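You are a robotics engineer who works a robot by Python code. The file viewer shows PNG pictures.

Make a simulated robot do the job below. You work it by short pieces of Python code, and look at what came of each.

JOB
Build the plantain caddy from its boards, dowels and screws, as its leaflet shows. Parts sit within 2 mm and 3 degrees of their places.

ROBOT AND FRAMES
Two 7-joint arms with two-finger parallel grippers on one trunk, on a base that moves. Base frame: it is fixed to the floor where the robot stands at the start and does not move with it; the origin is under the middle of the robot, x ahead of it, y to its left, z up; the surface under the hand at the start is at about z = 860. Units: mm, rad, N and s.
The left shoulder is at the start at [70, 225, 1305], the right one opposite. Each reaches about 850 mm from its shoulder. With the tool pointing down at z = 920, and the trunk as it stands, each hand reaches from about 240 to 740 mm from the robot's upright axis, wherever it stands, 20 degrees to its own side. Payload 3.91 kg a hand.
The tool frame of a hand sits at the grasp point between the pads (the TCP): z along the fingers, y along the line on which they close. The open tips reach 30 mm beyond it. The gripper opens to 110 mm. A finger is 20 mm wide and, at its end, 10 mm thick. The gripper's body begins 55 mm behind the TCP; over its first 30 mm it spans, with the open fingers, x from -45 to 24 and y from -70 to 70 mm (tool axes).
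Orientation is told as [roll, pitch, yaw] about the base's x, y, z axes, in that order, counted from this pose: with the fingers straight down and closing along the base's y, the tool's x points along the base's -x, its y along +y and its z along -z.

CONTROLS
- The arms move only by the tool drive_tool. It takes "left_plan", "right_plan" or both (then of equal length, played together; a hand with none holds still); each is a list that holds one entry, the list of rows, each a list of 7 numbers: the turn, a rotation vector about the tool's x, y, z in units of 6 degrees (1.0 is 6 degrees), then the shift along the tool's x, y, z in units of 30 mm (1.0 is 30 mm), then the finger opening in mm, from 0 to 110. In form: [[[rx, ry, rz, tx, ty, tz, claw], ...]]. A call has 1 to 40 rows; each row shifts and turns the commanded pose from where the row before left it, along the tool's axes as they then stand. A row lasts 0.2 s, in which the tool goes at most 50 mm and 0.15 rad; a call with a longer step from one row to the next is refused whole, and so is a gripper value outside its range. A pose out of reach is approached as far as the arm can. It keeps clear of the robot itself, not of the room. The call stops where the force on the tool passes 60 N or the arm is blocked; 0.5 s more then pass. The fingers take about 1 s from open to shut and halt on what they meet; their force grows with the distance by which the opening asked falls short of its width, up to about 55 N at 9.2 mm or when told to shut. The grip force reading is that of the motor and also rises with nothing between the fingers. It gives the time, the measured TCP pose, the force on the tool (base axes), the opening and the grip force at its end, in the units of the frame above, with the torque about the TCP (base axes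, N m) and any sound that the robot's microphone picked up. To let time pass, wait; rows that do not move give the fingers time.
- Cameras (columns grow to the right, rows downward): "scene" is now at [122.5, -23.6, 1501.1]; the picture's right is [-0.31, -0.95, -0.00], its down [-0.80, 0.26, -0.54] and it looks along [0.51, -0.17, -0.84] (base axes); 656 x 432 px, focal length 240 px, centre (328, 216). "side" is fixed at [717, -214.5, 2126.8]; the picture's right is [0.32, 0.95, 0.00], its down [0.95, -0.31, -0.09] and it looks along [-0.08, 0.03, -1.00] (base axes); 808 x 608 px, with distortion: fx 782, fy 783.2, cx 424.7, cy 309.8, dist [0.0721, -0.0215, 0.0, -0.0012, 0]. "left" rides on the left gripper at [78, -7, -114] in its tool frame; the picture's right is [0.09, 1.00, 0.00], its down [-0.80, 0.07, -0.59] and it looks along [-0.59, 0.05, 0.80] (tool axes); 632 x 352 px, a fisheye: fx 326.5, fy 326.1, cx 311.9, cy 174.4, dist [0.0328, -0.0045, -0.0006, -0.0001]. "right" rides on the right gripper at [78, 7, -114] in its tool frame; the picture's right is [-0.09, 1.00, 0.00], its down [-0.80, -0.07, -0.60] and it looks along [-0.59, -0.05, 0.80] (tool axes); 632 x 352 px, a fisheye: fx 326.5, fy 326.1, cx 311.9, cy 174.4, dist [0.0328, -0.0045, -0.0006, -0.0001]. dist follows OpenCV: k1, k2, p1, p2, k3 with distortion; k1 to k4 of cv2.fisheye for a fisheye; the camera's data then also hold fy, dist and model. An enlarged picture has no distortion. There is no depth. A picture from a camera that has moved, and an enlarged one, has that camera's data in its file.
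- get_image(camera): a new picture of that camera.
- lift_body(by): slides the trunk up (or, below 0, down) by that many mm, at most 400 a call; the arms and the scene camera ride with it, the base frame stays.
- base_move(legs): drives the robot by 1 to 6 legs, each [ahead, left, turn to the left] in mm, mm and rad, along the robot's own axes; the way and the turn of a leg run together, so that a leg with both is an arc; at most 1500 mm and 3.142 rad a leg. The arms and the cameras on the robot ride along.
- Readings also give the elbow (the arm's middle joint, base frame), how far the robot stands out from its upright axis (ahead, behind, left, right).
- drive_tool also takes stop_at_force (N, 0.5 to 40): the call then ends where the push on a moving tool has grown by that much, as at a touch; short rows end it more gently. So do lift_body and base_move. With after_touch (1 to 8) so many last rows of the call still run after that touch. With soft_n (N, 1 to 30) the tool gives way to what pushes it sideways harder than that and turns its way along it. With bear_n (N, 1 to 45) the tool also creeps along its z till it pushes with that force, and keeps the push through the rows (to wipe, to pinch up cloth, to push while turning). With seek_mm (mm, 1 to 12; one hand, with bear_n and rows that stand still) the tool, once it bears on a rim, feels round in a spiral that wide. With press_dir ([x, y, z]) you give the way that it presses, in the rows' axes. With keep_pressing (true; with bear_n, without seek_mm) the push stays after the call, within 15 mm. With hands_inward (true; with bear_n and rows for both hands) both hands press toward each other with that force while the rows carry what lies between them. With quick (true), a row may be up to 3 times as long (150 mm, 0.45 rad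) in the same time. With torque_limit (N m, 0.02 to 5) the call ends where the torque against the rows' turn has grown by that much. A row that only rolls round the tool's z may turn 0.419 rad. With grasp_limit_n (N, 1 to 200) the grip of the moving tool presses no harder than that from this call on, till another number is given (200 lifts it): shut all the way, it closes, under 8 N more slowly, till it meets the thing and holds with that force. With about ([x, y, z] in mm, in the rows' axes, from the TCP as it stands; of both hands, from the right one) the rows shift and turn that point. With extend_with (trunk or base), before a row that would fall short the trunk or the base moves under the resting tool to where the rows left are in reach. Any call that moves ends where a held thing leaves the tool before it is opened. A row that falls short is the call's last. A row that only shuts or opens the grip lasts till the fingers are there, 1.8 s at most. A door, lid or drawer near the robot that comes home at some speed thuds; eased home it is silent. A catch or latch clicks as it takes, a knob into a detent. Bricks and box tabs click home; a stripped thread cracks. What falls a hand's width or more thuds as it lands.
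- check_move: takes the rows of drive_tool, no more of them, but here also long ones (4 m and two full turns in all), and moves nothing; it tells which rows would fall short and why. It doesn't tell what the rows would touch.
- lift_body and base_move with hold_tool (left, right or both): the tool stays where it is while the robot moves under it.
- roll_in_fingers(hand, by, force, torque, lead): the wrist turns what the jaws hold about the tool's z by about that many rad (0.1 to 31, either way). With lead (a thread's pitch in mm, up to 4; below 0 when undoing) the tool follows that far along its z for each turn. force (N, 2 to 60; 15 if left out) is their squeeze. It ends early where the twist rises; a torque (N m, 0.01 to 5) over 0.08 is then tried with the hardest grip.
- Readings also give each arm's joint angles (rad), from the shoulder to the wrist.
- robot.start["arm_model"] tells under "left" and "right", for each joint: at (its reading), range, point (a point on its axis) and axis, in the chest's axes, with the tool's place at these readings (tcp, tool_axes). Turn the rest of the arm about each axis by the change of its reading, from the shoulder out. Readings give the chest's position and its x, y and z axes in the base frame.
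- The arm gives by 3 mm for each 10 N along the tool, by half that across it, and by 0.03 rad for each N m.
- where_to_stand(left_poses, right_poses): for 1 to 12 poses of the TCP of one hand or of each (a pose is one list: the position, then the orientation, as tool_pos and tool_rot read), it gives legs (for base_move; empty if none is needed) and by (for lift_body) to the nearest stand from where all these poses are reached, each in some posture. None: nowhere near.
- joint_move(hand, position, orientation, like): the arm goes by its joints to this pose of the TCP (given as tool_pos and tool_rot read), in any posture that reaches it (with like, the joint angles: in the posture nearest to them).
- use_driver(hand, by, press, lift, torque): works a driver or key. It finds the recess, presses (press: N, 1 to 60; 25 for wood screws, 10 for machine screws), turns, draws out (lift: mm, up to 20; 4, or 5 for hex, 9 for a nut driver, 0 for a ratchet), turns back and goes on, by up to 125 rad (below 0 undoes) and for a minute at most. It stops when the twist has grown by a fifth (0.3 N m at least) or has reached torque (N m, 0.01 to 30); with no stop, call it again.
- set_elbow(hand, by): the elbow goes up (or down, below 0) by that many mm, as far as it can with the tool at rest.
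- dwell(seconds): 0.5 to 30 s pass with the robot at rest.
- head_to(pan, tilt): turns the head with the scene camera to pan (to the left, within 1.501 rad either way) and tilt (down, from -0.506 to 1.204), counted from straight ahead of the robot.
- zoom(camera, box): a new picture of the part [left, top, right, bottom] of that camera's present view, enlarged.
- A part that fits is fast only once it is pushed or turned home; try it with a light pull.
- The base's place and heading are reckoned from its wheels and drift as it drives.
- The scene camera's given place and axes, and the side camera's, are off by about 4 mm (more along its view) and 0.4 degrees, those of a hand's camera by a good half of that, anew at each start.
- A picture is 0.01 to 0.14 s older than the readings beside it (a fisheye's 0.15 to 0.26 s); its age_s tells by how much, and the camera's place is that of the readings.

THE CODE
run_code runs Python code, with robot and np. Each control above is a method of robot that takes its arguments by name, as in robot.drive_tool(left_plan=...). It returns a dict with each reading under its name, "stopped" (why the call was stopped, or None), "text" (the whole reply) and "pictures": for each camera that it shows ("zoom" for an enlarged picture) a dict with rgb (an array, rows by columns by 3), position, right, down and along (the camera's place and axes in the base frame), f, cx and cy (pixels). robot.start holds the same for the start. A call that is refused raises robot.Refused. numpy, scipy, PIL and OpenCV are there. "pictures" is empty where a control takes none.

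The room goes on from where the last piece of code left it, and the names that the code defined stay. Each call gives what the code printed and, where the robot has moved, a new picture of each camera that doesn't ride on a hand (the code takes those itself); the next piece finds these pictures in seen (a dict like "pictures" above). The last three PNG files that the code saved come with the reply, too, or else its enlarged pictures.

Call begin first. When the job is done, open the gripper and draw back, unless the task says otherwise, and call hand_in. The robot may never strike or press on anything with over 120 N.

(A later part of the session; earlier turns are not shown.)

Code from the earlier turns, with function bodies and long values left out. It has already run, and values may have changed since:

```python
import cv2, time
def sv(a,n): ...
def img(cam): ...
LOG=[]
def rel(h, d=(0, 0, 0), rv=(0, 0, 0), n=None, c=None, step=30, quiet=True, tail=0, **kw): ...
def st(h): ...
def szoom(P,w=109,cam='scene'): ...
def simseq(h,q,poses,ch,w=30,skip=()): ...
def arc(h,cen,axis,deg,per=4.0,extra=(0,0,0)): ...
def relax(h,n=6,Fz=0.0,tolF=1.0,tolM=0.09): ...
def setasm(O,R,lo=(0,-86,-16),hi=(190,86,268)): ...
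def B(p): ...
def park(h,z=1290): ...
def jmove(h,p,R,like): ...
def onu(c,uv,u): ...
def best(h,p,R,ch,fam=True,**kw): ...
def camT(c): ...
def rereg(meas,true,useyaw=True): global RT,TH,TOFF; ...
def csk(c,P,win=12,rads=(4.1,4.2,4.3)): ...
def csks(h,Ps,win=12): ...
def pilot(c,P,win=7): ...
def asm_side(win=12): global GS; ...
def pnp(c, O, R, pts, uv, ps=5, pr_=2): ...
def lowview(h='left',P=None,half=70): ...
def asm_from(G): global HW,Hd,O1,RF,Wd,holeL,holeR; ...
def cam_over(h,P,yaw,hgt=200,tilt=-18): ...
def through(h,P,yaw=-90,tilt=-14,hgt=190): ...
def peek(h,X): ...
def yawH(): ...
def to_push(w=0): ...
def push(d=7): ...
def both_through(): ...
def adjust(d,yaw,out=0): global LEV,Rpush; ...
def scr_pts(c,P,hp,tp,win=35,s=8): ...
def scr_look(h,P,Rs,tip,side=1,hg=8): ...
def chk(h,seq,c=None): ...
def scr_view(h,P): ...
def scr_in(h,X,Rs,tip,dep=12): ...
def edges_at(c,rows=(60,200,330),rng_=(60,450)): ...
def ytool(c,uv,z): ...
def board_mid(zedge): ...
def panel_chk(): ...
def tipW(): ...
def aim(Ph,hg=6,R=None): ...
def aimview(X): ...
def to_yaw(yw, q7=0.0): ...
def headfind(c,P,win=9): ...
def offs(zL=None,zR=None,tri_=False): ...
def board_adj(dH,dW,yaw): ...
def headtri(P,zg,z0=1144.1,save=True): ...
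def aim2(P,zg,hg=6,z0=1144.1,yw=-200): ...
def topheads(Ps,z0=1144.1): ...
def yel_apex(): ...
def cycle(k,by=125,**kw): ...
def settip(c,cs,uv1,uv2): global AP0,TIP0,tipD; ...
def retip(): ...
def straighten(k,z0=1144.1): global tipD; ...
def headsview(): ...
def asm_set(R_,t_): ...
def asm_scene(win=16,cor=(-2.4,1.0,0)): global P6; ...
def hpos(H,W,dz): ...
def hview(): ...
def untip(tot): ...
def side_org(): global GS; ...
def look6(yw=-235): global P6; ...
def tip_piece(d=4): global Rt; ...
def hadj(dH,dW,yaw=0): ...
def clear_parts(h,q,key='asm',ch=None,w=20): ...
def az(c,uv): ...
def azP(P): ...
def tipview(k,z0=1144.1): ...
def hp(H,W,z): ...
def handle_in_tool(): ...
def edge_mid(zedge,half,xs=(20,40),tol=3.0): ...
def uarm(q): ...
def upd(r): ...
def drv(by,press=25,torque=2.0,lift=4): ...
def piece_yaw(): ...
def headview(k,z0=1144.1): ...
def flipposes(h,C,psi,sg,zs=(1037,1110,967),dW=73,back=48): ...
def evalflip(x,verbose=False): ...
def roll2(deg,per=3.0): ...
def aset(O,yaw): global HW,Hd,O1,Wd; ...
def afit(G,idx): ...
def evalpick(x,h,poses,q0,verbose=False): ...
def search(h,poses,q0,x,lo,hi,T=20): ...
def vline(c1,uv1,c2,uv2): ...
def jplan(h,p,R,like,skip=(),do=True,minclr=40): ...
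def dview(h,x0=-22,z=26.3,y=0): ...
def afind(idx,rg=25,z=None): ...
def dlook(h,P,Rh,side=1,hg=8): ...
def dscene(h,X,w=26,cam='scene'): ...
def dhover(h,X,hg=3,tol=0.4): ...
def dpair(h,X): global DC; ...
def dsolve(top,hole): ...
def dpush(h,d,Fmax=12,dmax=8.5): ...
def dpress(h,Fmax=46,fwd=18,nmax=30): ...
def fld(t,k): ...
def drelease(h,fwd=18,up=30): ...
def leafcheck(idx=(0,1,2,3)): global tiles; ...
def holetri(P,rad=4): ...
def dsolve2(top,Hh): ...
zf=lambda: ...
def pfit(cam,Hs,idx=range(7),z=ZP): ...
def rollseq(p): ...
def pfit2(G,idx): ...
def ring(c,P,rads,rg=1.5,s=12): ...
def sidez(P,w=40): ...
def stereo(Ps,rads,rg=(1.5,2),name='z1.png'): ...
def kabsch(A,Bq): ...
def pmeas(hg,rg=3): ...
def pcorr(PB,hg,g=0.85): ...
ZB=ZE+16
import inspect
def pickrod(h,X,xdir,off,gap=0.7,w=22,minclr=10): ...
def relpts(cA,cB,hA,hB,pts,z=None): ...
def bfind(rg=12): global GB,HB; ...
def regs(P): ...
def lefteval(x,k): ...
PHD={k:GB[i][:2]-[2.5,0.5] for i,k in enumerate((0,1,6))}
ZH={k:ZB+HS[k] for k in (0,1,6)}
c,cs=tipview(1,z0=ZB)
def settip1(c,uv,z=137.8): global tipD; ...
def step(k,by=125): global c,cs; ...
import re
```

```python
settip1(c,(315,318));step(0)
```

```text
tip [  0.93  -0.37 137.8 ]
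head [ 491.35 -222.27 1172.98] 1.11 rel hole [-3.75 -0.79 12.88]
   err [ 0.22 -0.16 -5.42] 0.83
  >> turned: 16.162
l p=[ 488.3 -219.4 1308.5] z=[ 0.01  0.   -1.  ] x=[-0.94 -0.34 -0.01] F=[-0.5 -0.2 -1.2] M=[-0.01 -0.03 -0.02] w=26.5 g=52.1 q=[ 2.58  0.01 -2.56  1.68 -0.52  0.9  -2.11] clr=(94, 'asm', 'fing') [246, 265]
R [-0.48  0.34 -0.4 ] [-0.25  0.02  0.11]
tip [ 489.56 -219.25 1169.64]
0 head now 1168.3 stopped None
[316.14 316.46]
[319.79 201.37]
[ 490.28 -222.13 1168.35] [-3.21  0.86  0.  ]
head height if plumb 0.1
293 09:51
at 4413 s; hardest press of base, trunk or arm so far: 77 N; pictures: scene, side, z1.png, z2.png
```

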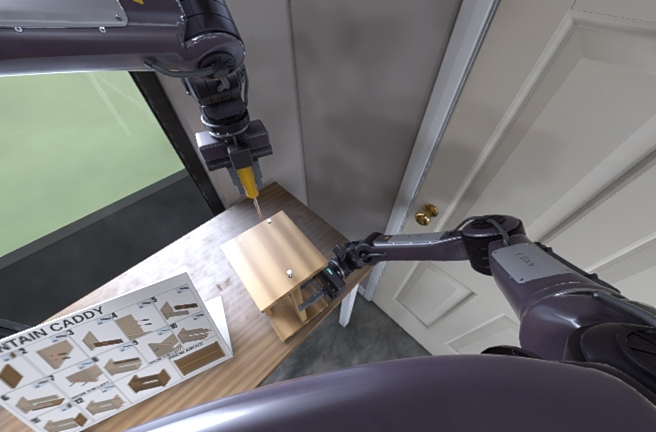

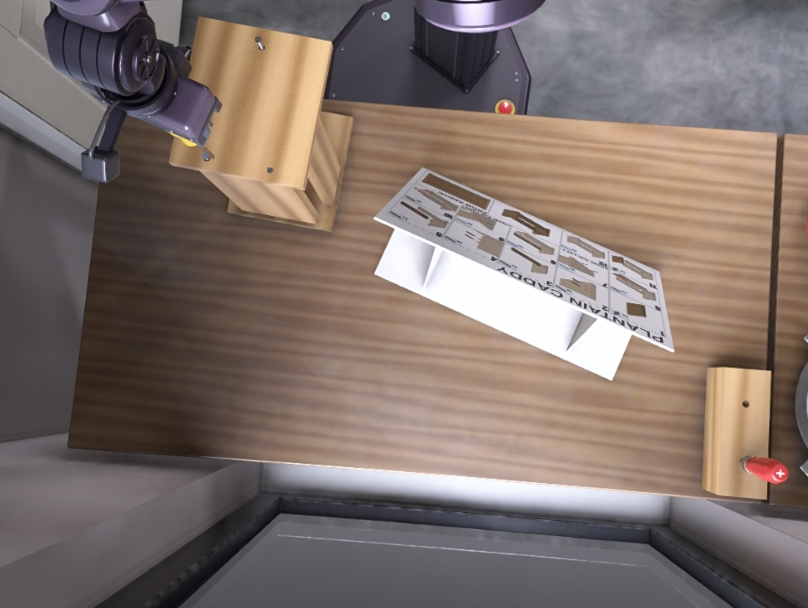

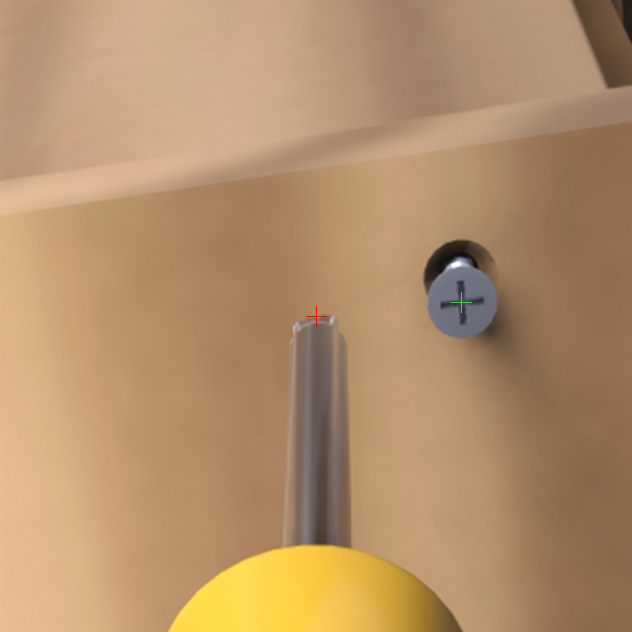

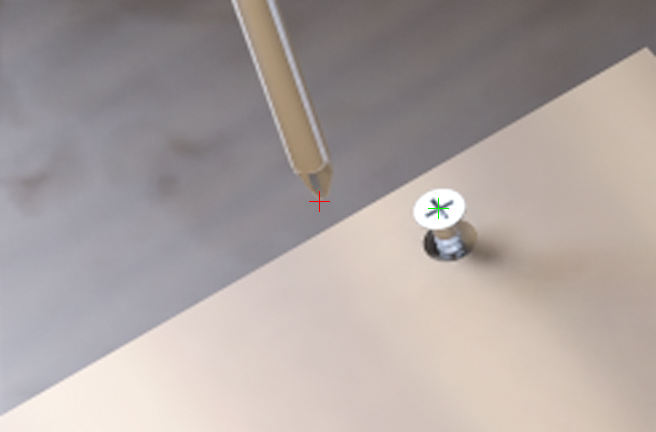

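```python
step(0)
```

```text
head [ 490.57 -221.48 1168.35] 1.2 rel hole [-2.22 -0.66  8.25]
   err [-0.4  -0.29 -6.03] 1.16
  >> turned: 16.162
l p=[ 490.  -218.4 1304. ] z=[ 0.01  0.   -1.  ] x=[-0.94 -0.33 -0.01] F=[-0.3 -0.1 -0.8] M=[ 0.02 -0.   -0.03] w=26.5 g=52.2 q=[ 2.56  0.01 -2.56  1.69 -0.52  0.88 -2.13] clr=(89, 'asm', 'fing') [247, 266]
R [0.53 1.54 0.5 ] [ 0.17 -0.09  0.07]
tip [ 489.76 -218.83 1166.05]
0 head now 1163.7 stopped None
[316.18 316.49]
[319.84 199.33]
[ 490.07 -222.2  1163.72] [-3.57  1.07  0.  ]
head height if plumb 0.3
293 09:56
at 4476 s; hardest press of base, trunk or arm so far: 77 N; pictures: scene, side, z1.png, z2.png
```

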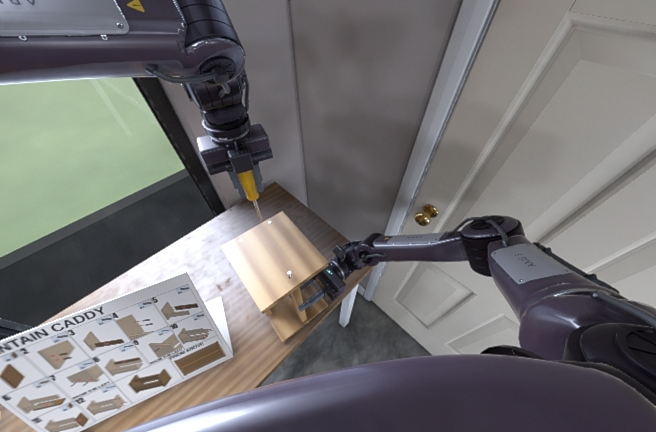

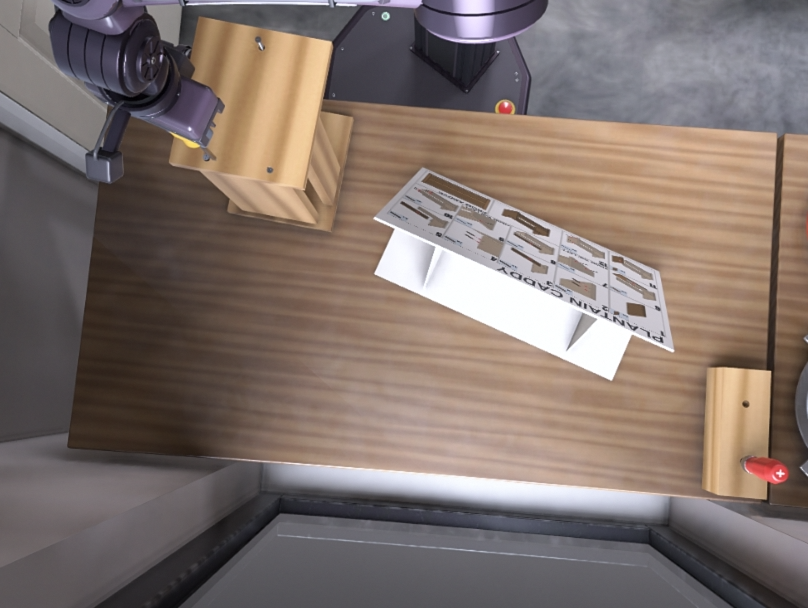

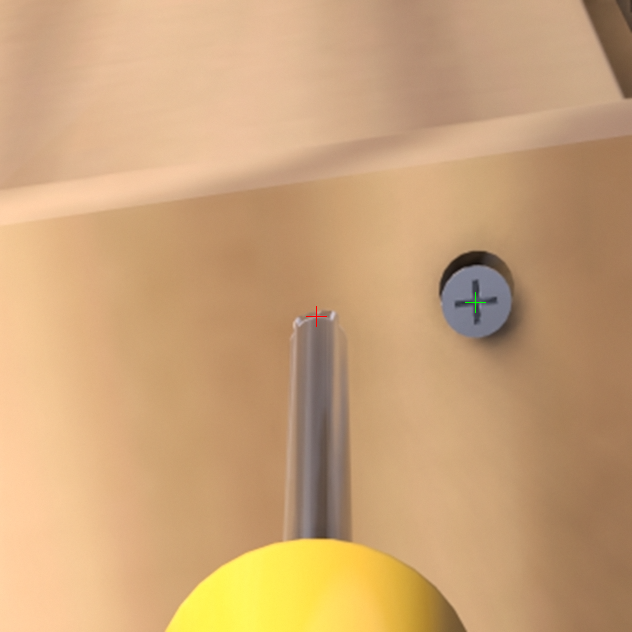

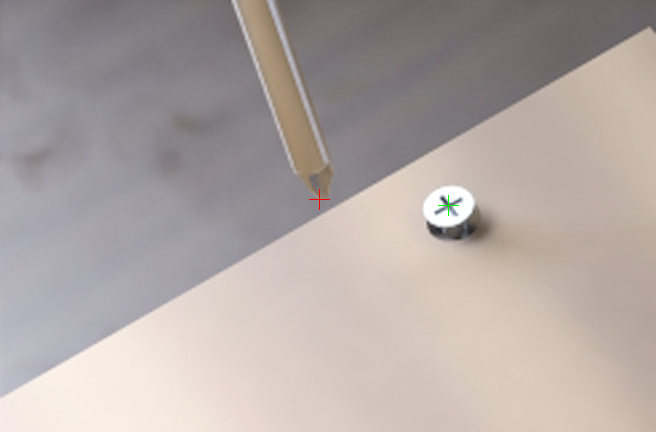

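```python
settip1(c,(316.5,313));step(0,by=16)
```

```text
tip [  1.3   -0.37 137.8 ]
head [ 491.07 -222.77 1163.72] 1.47 rel hole [-0.88 -0.3   3.62]
   err [ 0.25  0.8  -5.02] 1.23
  >> stops so far: 4, the hardest at 81 N | stopped: the force on the tool passed its limit at 79 N (the readings are from after the stop); the commanded pose is now the measured one | turned: 14.835
l p=[ 489.1 -219.5 1297.3] z=[ 0.01 -0.01 -1.  ] x=[-0.53 -0.85 -0.  ] F=[-0.5  0.4 -0.7] M=[0.01 0.03 0.01] w=27.0 g=53.3 q=[ 2.55  0.01 -2.57  1.69 -0.51  0.86 -1.45] clr=(83, 'asm', 'fing') STOP the force on the tool passed its limit a [247, 266]
R [-0.61 -1.36  1.3 ] [-0.07  0.01 -0.09]
tip [ 490.65 -221.49 1158.45]
0 head now 1159.8 stopped the force on the tool passed its limit at 79 N (the readings are from after the stop); the commanded pose is now the measured one
  >> stops so far: 4, the hardest at 81 N
  >> stops so far: 4, the hardest at 81 N
  >> stops so far: 4, the hardest at 81 N
  >> stops so far: 4, the hardest at 81 N
  >> stops so far: 4, the hardest at 81 N
[315.43 317.12]
[316.82 198.43]
[ 489.28 -221.91 1159.8 ] [-3.93  0.93  0.  ]
head height if plumb 1.1
359 10:03
at 4537 s; hardest force stop 79 N; hardest press of base, trunk or arm so far: 77 N; pictures: scene, side, z1.png, z2.png
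```

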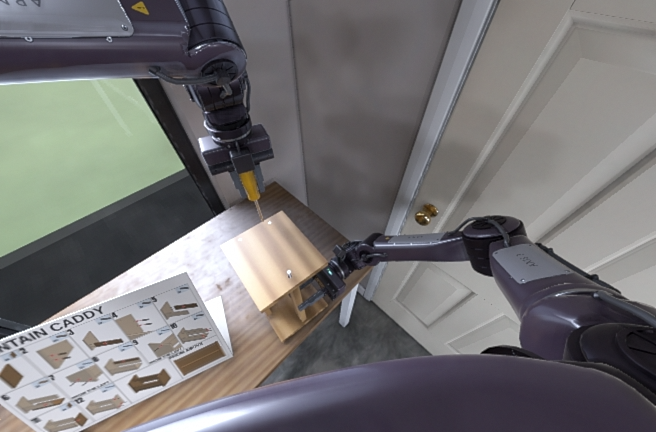

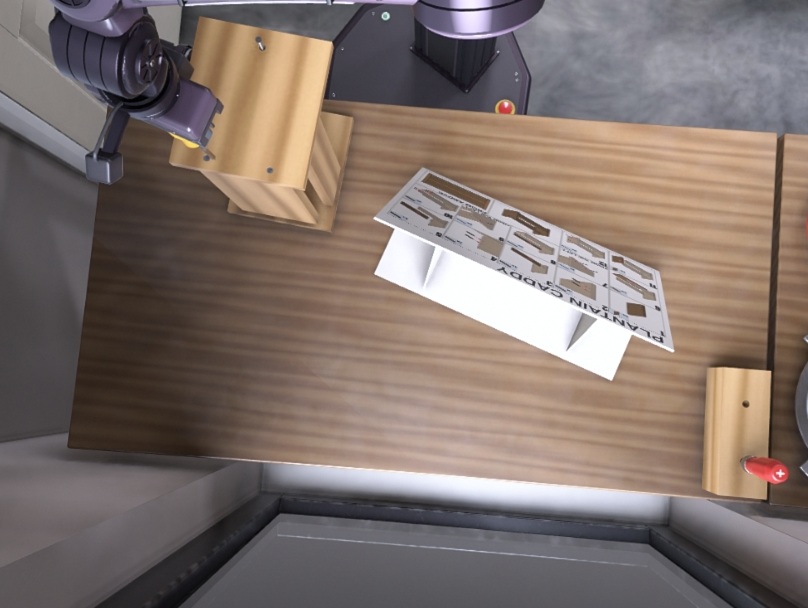

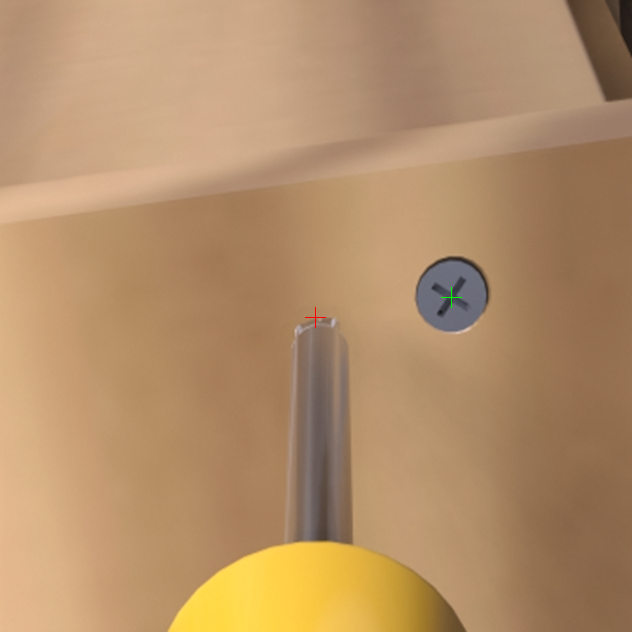

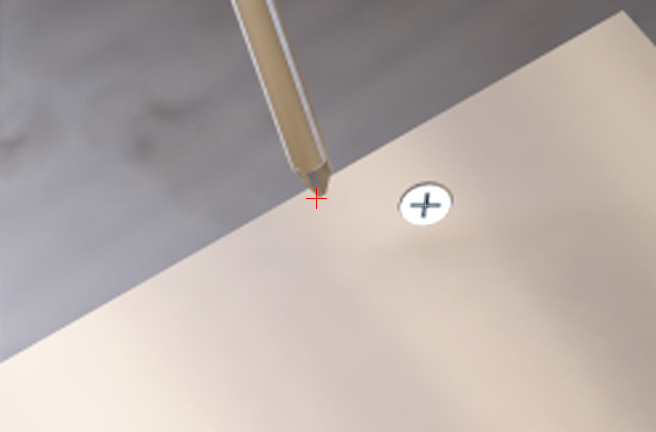

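```python
t=[str(l) for l in LOG if 'turned:' in str(l)][-1];print([x for x in t.split('\n') if not x.startswith(('left_','right_'))])
print([x for l in LOG[-120:] for x in str(l).split('\n') if 'sound' in x or 'heard' in x or 'crack' in x])
rel('left',[0,25,25],n=2,tail=2)
ims=[]
for k in (1,0):
    P=np.r_[PHD[k],ZB];cs_=szoom(P+[3,-0.5,0],30);ims.append(cv2.resize(cs_['rgb'][166:266,278:378],None,fx=4,fy=4,interpolation=cv2.INTER_CUBIC))
sv(np.hstack(ims),'z1.png')
```

```text
['clock: 4531.8', 'trunk travel left (down, up): [-936.0, 4.0]', 'robot x, y, heading: [38.4, 14.2, -1.018]', 'stands out: [564.0, 265.0, 289.0, 432.0]', 'chest position: [38.3, 5.9, 1440.6]', 'chest axes: [[0.5241, -0.8517, -0.0036], [0.8517, 0.5241, 0.0009], [0.0011, -0.0035, 1.0]]', 'head pan, tilt: [-0.199, 0.899]', 'hardest press of base, trunk or arm so far: 77 N', 'stops so far: 4, the hardest at 81 N', 'stopped: the force on the tool passed its limit at 79 N (the readings are from after the stop); the commanded pose is now the measured one', 'turned: 14.835']
[]
  >> stops so far: 4, the hardest at 81 N
at 4538 s; hardest press of base, trunk or arm so far: 77 N; pictures: scene, side, z1.png
```

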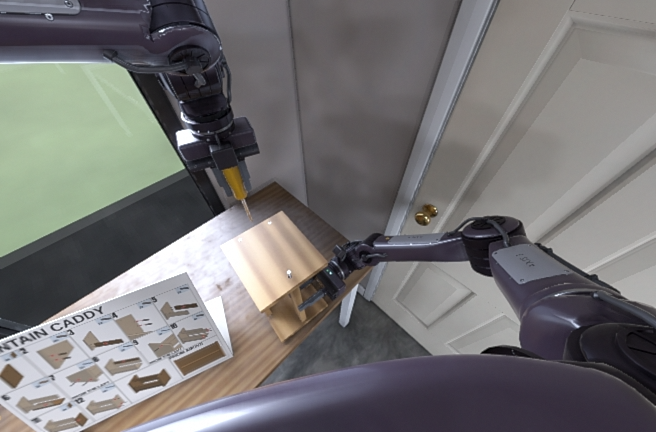

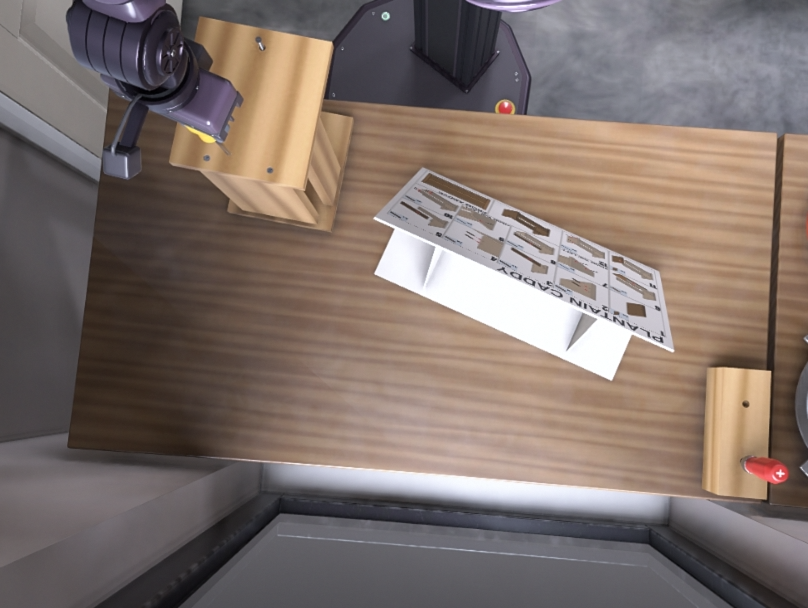

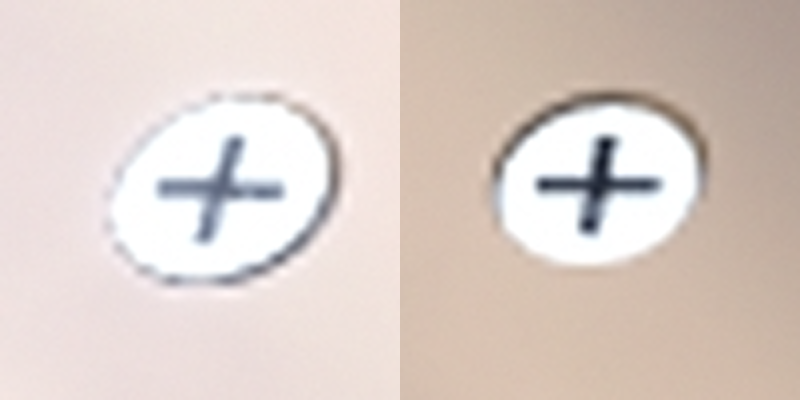

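```python
settip1(c,(316.5,319));PHD[6]=PHD[6]+[-0.5,2]
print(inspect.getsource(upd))
rel('left',[0,0,12],n=1)
step(6)
```

```text
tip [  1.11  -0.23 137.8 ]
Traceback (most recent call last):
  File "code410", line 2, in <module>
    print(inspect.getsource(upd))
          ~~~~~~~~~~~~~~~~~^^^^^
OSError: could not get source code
at 4538 s; hardest press of base, trunk or arm so far: 77 N; pictures: none, as the robot has not moved
```

```python
rel('left',[0,0,12],n=1);print(tipW(),PHD[6])
step(6)
```

```text
>> stops so far: 4, the hardest at 81 N
[ 495.04 -182.26 1206.73] [ 344.88 -162.86]
  >> stops so far: 4, the hardest at 81 N
  >> stops so far: 4, the hardest at 81 N
  >> stops so far: 4, the hardest at 81 N
  >> stops so far: 4, the hardest at 81 N
  >> stops so far: 4, the hardest at 81 N
head [ 342.38 -163.22 1182.36] 1.31 rel hole [ 0.43  0.09 22.26]
  >> stops so far: 4, the hardest at 81 N
   err [ 0.85 -0.14 -5.96] 0.96
  >> stops so far: 4, the hardest at 81 N | turned: 17.052
l p=[ 343.1 -161.2 1317.9] z=[ 0.01 -0.   -1.  ] x=[-0.98  0.18 -0.01] F=[-0.  -0.2  0.1] M=[ 0.01 -0.01 -0.02] w=26.9 g=52.7 q=[ 2.68  0.21 -2.16  2.13 -0.73  0.76 -2.37] clr=(103, 'asm', 'fing') [274, 283]
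R [-1.98  0.77  3.  ] [-0.03  0.03 -0.43]
tip [ 343.9  -161.82 1179.84]
6 head now 1177.5 stopped None
  >> stops so far: 4, the hardest at 81 N
  >> stops so far: 4, the hardest at 81 N
  >> stops so far: 4, the hardest at 81 N
  >> stops so far: 4, the hardest at 81 N
  >> stops so far: 4, the hardest at 81 N
  >> stops so far: 4, the hardest at 81 N
[316.   316.44]
[320.92 199.1 ]
[ 344.45 -163.86 1177.48] [-2.36  0.86  0.  ]
head height if plumb 18.6
400 10:10
at 4615 s; hardest press of base, trunk or arm so far: 77 N; pictures: scene, side, z1.png, z2.png
```

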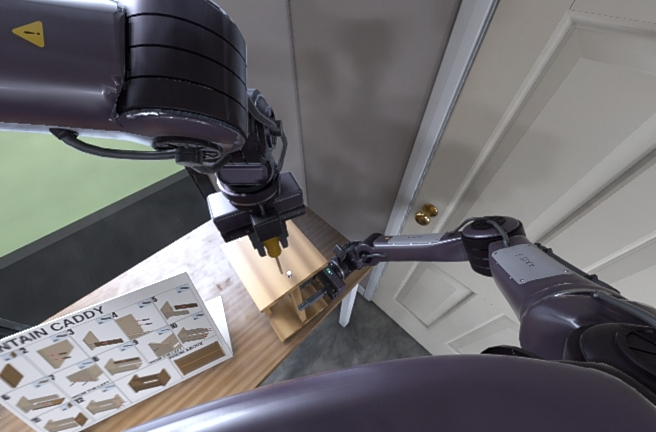

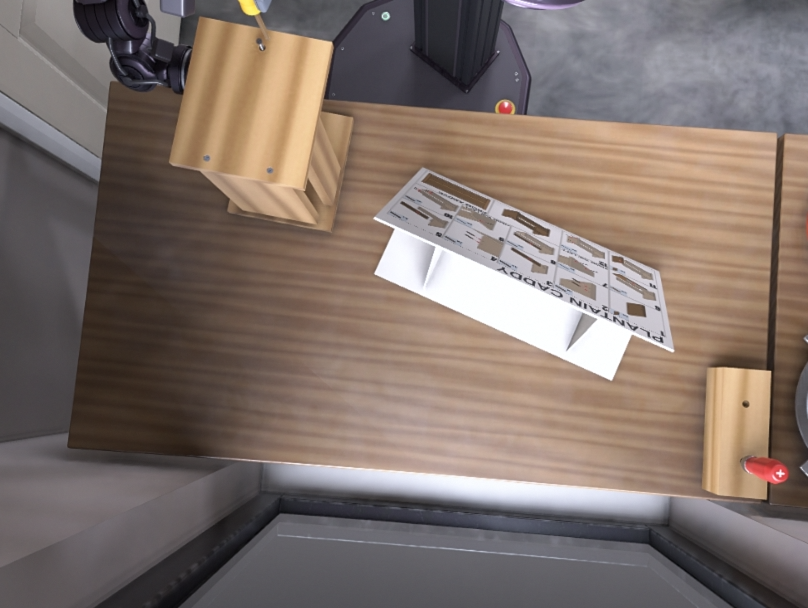

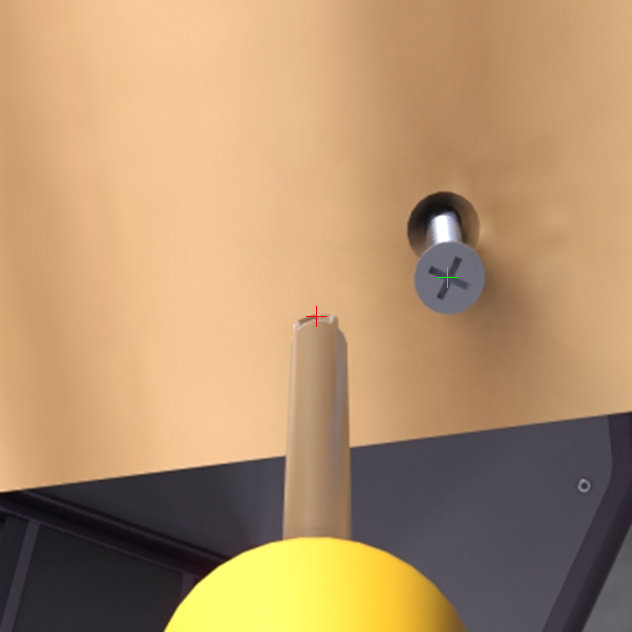

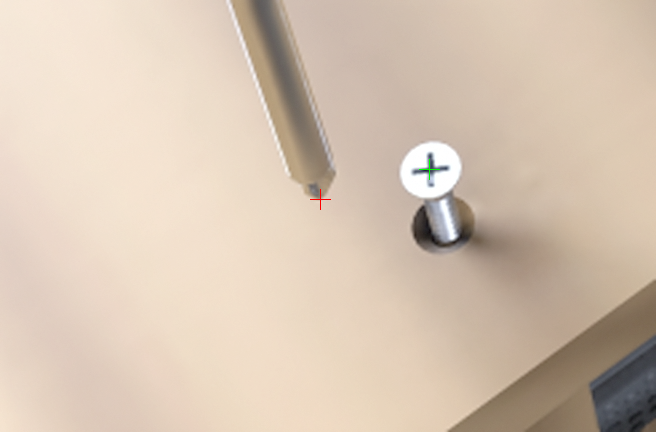

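```python
import io,contextlib
_upd0=upd
def upd(*a,**k):
    b=io.StringIO()
    with contextlib.redirect_stdout(b): o=_upd0(*a,**k)
    s=b.getvalue().replace('stops so far: 4, the hardest at 81 N','')
    if s.replace('>>','').replace('|','').strip(): print(s,end='')
    return o
Z,Y,_,_=headtri(PHD[6],ZH[6],z0=ZB,save=False)
step(6)
```

```text
head [ 344.37 -164.08 1177.47] 0.23 rel hole [ 0.41 -0.02 17.37] 1.37 1.29 hole [ 344.78 -164.11] [-2.5   0.42]
head [ 344.09 -163.57 1177.48] 1.35 rel hole [ 0.51 -0.11 17.38]
   err [ 0.79 -1.02 -5.75] 0.94
   err [ 0.78  0.32 -4.9 ] 0.81
  >>  | turned: 17.401
l p=[ 344.1 -162.1 1311.1] z=[ 0.01  0.   -1.  ] x=[-0.99  0.1  -0.01] F=[-0.2 -0.3  0.2] M=[-0.01  0.01  0.01] w=26.2 g=52.0 q=[ 2.67  0.21 -2.16  2.12 -0.74  0.75 -2.3 ] clr=(98, 'asm', 'fing') [274, 283]
R [-0.27 -0.12  1.6 ] [ 0.01  0.04 -0.14]
tip [ 344.5  -161.64 1173.31]
6 head now 1172.5 stopped None
[315.89 316.36]
[318.13 202.62]
[ 344.52 -164.36 1172.49] [-2.36  0.21  0.  ]
head height if plumb 14.2
410 10:17
at 4682 s; hardest press of base, trunk or arm so far: 77 N; pictures: scene, side, z1.png, z2.png
```

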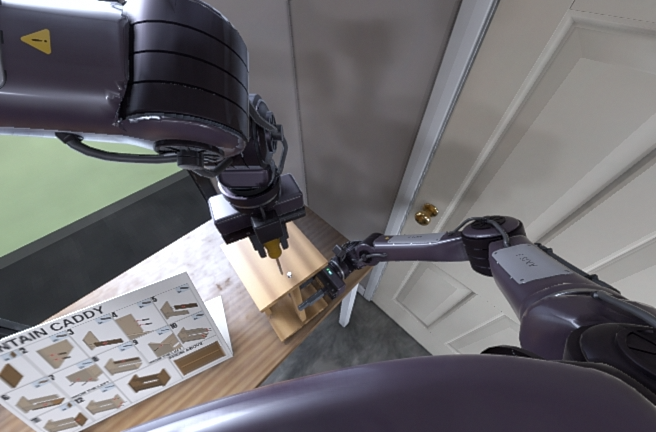

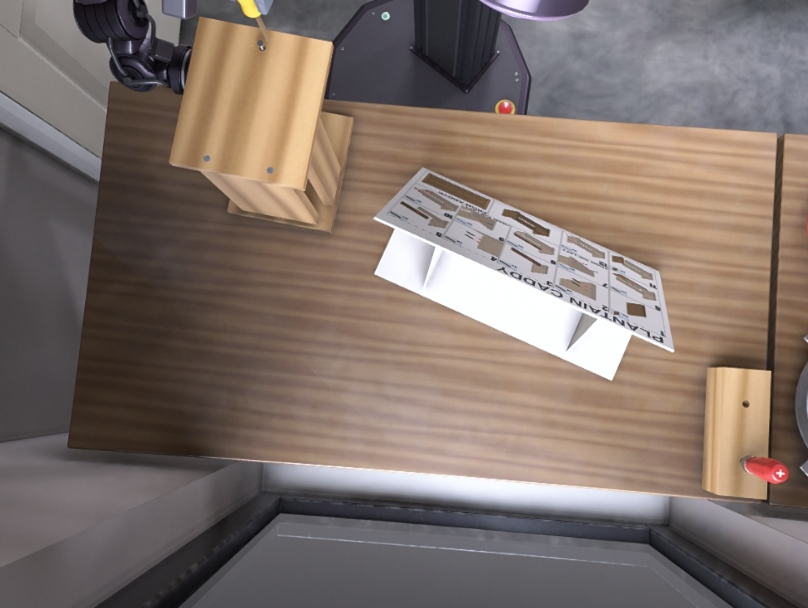

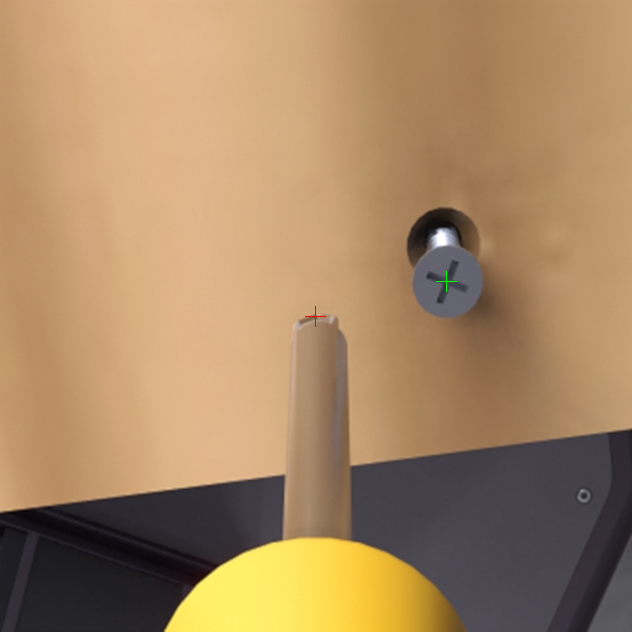

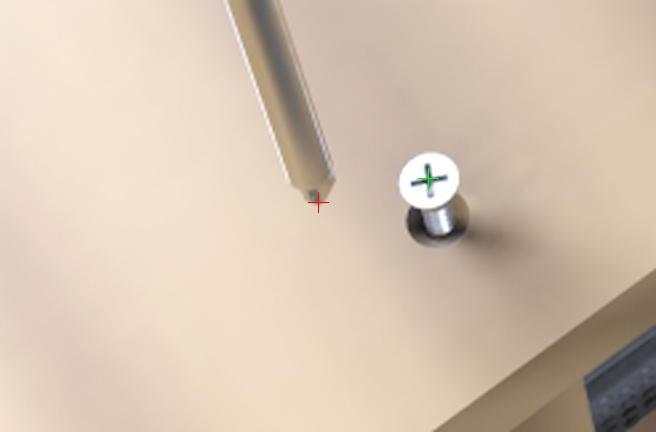

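```python
Z,Y,_,_=headtri(PHD[6],ZH[6],z0=ZB,save=False)
step(6)
```

```text
head [ 344.58 -164.55 1172.91] 0.19 rel hole [ 0.44  0.   12.81] 1.46 1.39 hole [ 345.02 -164.61] [-2.17 -0.25]
head [ 344.16 -164.07 1172.49] 1.43 rel hole [-3.36 -0.88 12.39]
   err [ 0.65  0.96 -6.18] 1.09
   err [ 0.26 -0.93 -5.49] 0.83
  >>  | turned: 17.401
l p=[ 344.2 -163.5 1308.6] z=[ 0.01  0.   -1.  ] x=[-0.99  0.1  -0.01] F=[ 0.8 -0.8 -0.3] M=[ 0.03 -0.01  0.  ] w=26.6 g=51.9 q=[ 2.63  0.22 -2.13  2.12 -0.79  0.74 -2.31] clr=(93, 'asm', 'fing') [277, 286]
R [-0.57 -0.69  0.8 ] [-0.08  0.02  0.25]
tip [ 345.67 -162.68 1170.59]
6 head now 1167.5 stopped None
[315.91 316.52]
[321.75 201.2 ]
[ 344.81 -164.   1167.51] [-2.14  0.79  0.  ]
head height if plumb 0.3
439 10:25
at 4748 s; hardest press of base, trunk or arm so far: 77 N; pictures: scene, side, z1.png, z2.png
```

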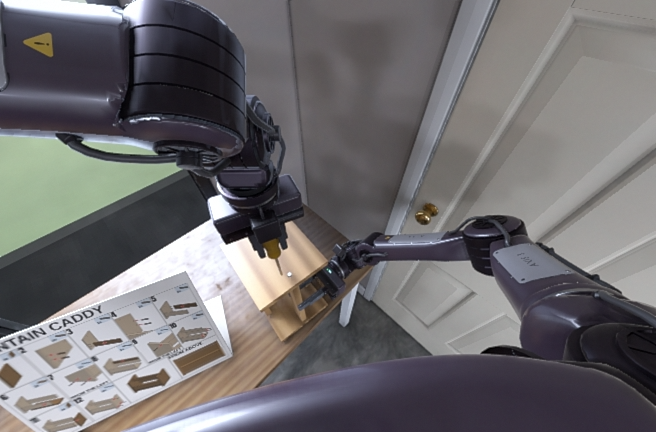

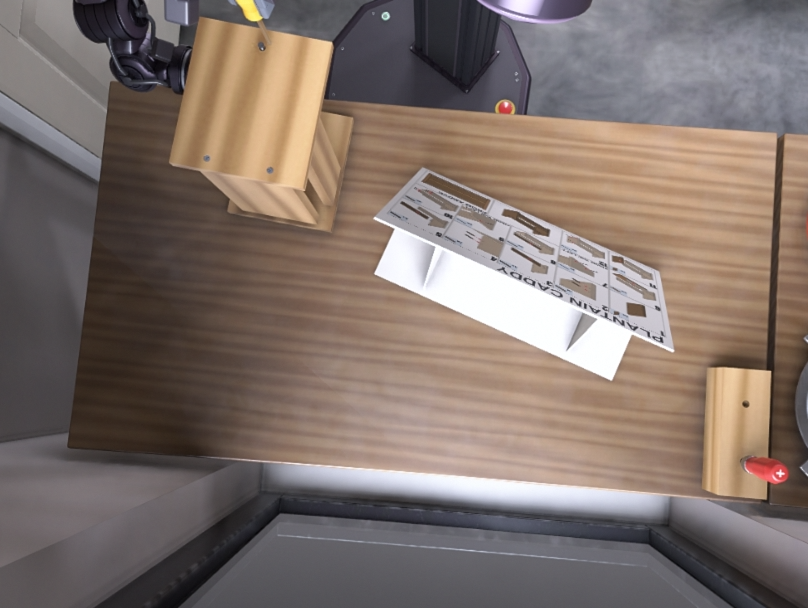

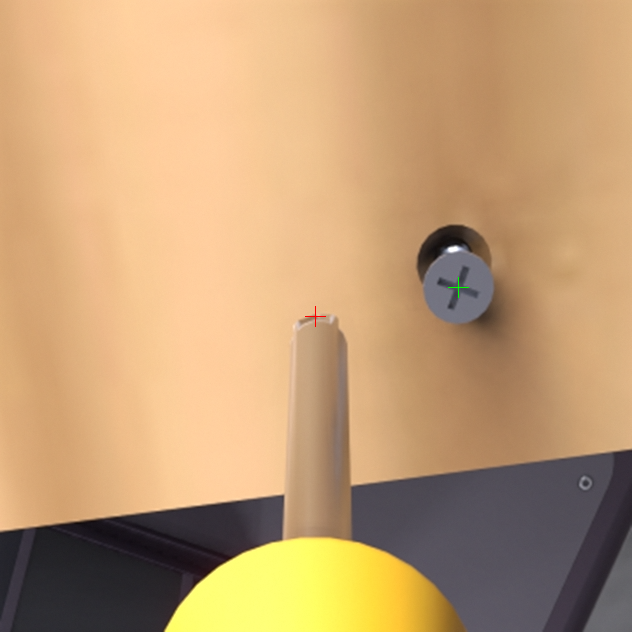

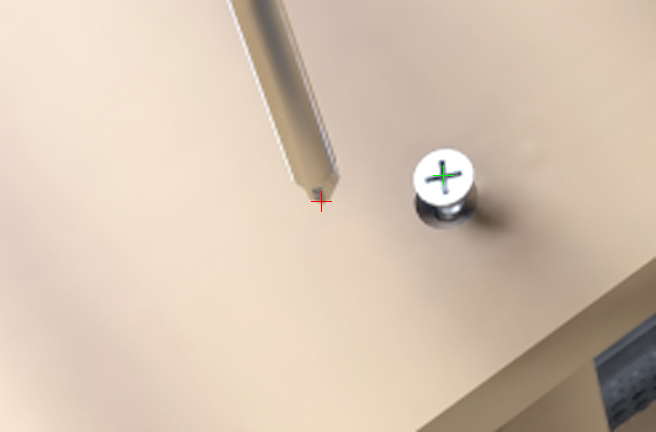

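```python
ZH[6]=ZB+8.3;step(6)
```

```text
head [ 344.95 -163.43 1168.4 ] 1.59 rel hole [-2.23 -0.57  8.3 ]
   err [-0.72 -0.71 -6.39] 1.27
   err [ 0.63 -0.   -6.13] 1.51
  >>  | turned: 16.162
l p=[ 344.4 -161.6 1303.7] z=[ 0. -0. -1.] x=[-1.    0.03 -0.  ] F=[-0.5  0.1 -0.2] M=[0.03 0.03 0.  ] w=26.6 g=52.3 q=[ 2.64  0.22 -2.16  2.13 -0.74  0.73 -2.23] clr=(88, 'asm', 'fing') [276, 285]
R [-1.  -1.2  0.4] [ 0.18 -0.11 -0.21]
tip [ 344.15 -161.89 1165.55]
6 head now 1163.8 stopped None
[315.89 316.41]
[317.34 201.49]
[ 344.23 -164.22 1163.77] [-2.5   0.36  0.  ]
head height if plumb 0.4
401 10:32
at 4817 s; hardest press of base, trunk or arm so far: 77 N; pictures: scene, side, z1.png, z2.png
```

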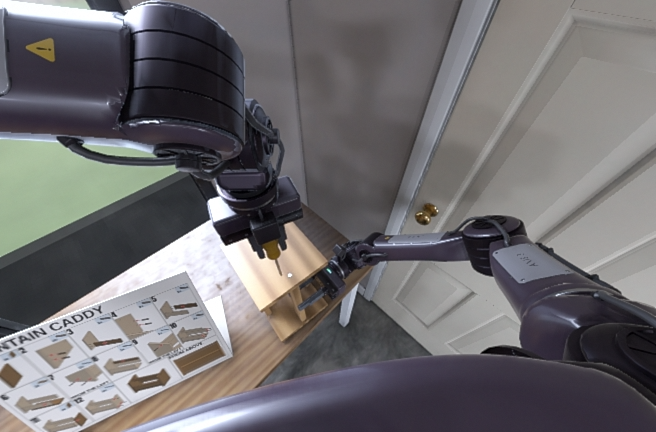

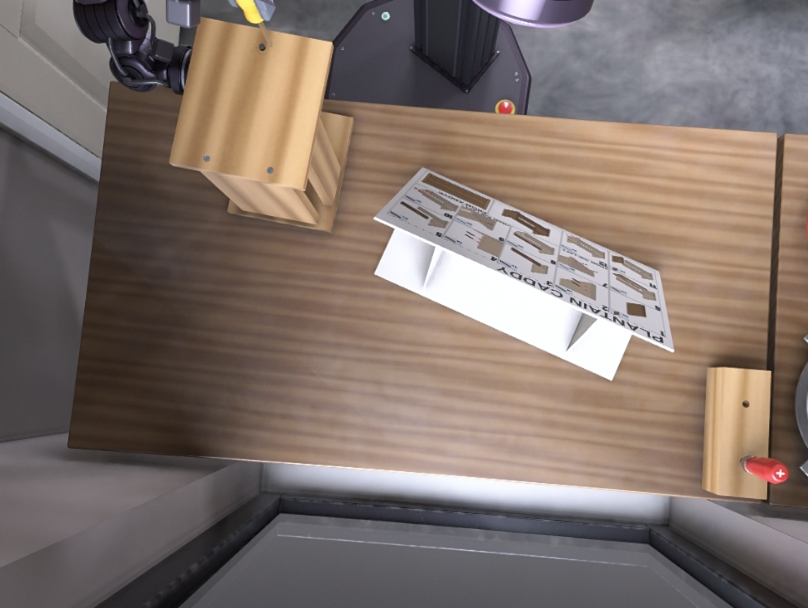

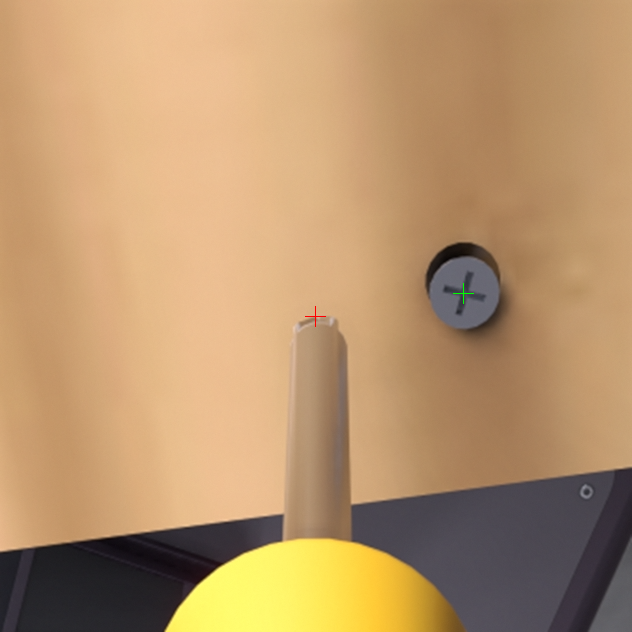

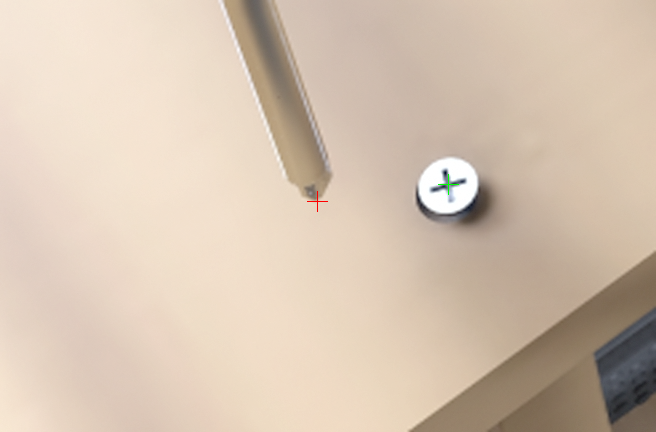

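```python
settip1(c,(316,318));step(6,by=13.3)
```

```text
tip [  0.95  -0.21 137.8 ]
head [ 344.95 -163.43 1163.77] 1.92 rel hole [-0.93 -0.35  3.67]
   err [ 0.51 -0.72 -5.82] 1.5
  >>  | turned: 12.287 | stopped: the bit climbs out: the screw is home, or wants a harder push
l p=[ 345.5 -165.7 1296.3] z=[-0.01  0.   -1.  ] x=[ 0.78  0.62 -0.01] F=[-1.2  1.1  2.8] M=[0.17 0.09 0.  ] w=26.6 g=52.3 q=[ 2.3   0.33 -1.86  2.07 -1.18  0.59  1.47] clr=(81, 'asm', 'fing') STOP the bit climbs out: the screw is home, o [302, 309]
R [-0.52 -0.56  1.6 ] [ 0.23 -0.02  0.09]
tip [ 343.66 -164.7  1158.33]
6 head now 1160.2 stopped the bit climbs out: the screw is home, or wants a harder push
[316.08 316.53]
[309.13 199.34]
[ 342.95 -164.79 1160.25] [-3.57 -0.29  0.  ]
head height if plumb 1.8
383 10:39
at 4878 s; hardest press of base, trunk or arm so far: 77 N; pictures: scene, side, z1.png, z2.png
```

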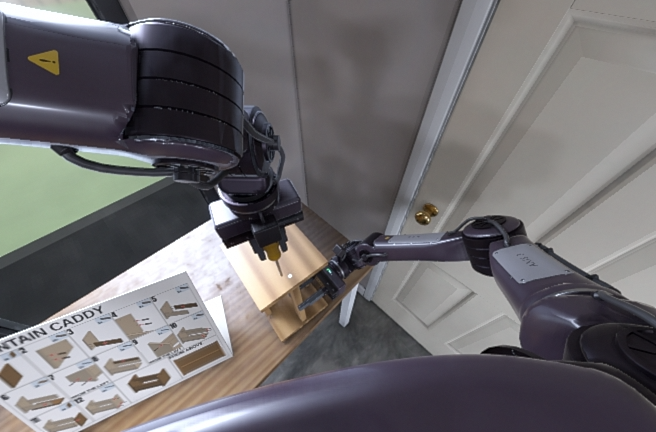

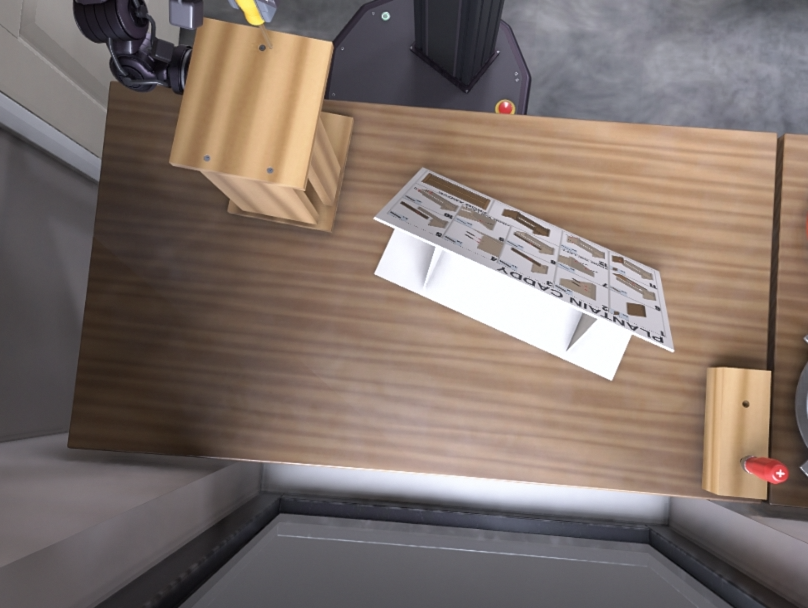

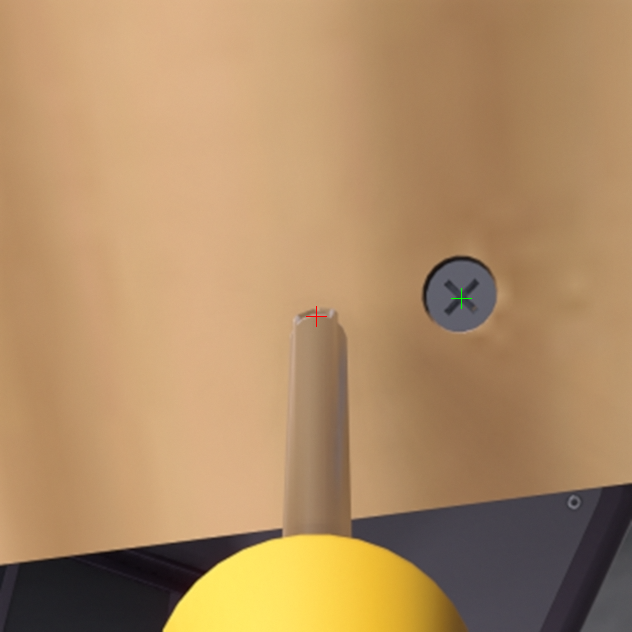

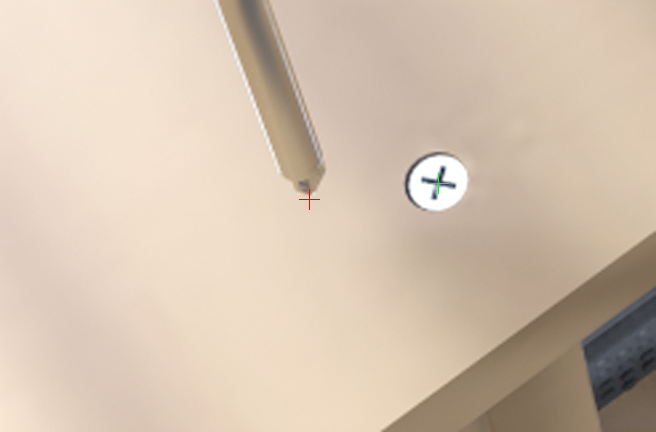

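```python
settip1(c,(316,311))
def cross(k):
    cs_=szoom(np.r_[PHD[k],ZB]+[3,0,0],30);return cv2.resize(cs_['rgb'][156:276,268:388],None,fx=3,fy=3,interpolation=cv2.INTER_CUBIC)
a=cross(6);step(6,by=2);b=cross(6);sv(np.hstack([a,b]),'z0.png')
```

```text
tip [  1.53  -0.27 137.8 ]
head [ 343.66 -164.   1160.25] 1.36 rel hole [ 0.43 -0.19  0.15]
   err [ 0.61 -0.83 -6.  ] 1.19
   err [ 0.63 -0.75 -6.  ] 1.19
  >> stops so far: 5, the hardest at 98 N | stopped: the force on the tool passed its limit at 98 N (the readings are from after the stop); the commanded pose is now the measured one | turned: 0.052
l p=[ 344.5 -163.5 1295.9] z=[-0.    0.01 -1.  ] x=[ 0.64 -0.77 -0.01] F=[ 0.1  0.3 -0.2] M=[ 0.   -0.05  0.02] w=26.6 g=52.1 q=[ 2.44  0.28 -1.99  2.09 -1.01  0.65 -0.02] clr=(79, 'asm', 'fing') STOP the force on the tool passed its limit a [291, 300]
R [-0.77 -0.99  3.4 ] [-0.32 -0.02  0.06]
tip [ 345.87 -163.63 1156.98]
6 head now 1160.2 stopped the force on the tool passed its limit at 98 N (the readings are from after the stop); the commanded pose is now the measured one
  >> stops so far: 5, the hardest at 98 N
  >> stops so far: 5, the hardest at 98 N
  >> stops so far: 5, the hardest at 98 N
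  >> stops so far: 5, the hardest at 98 N
[316.   316.77]
[315.49 207.75]
[ 344.45 -164.79 1160.24] [-2.07 -0.36  0.  ]
head height if plumb 1.8
196 10:42
at 4901 s; hardest force stop 98 N; hardest press of base, trunk or arm so far: 77 N; pictures: scene, side, z1.png, z2.png, z0.png
```

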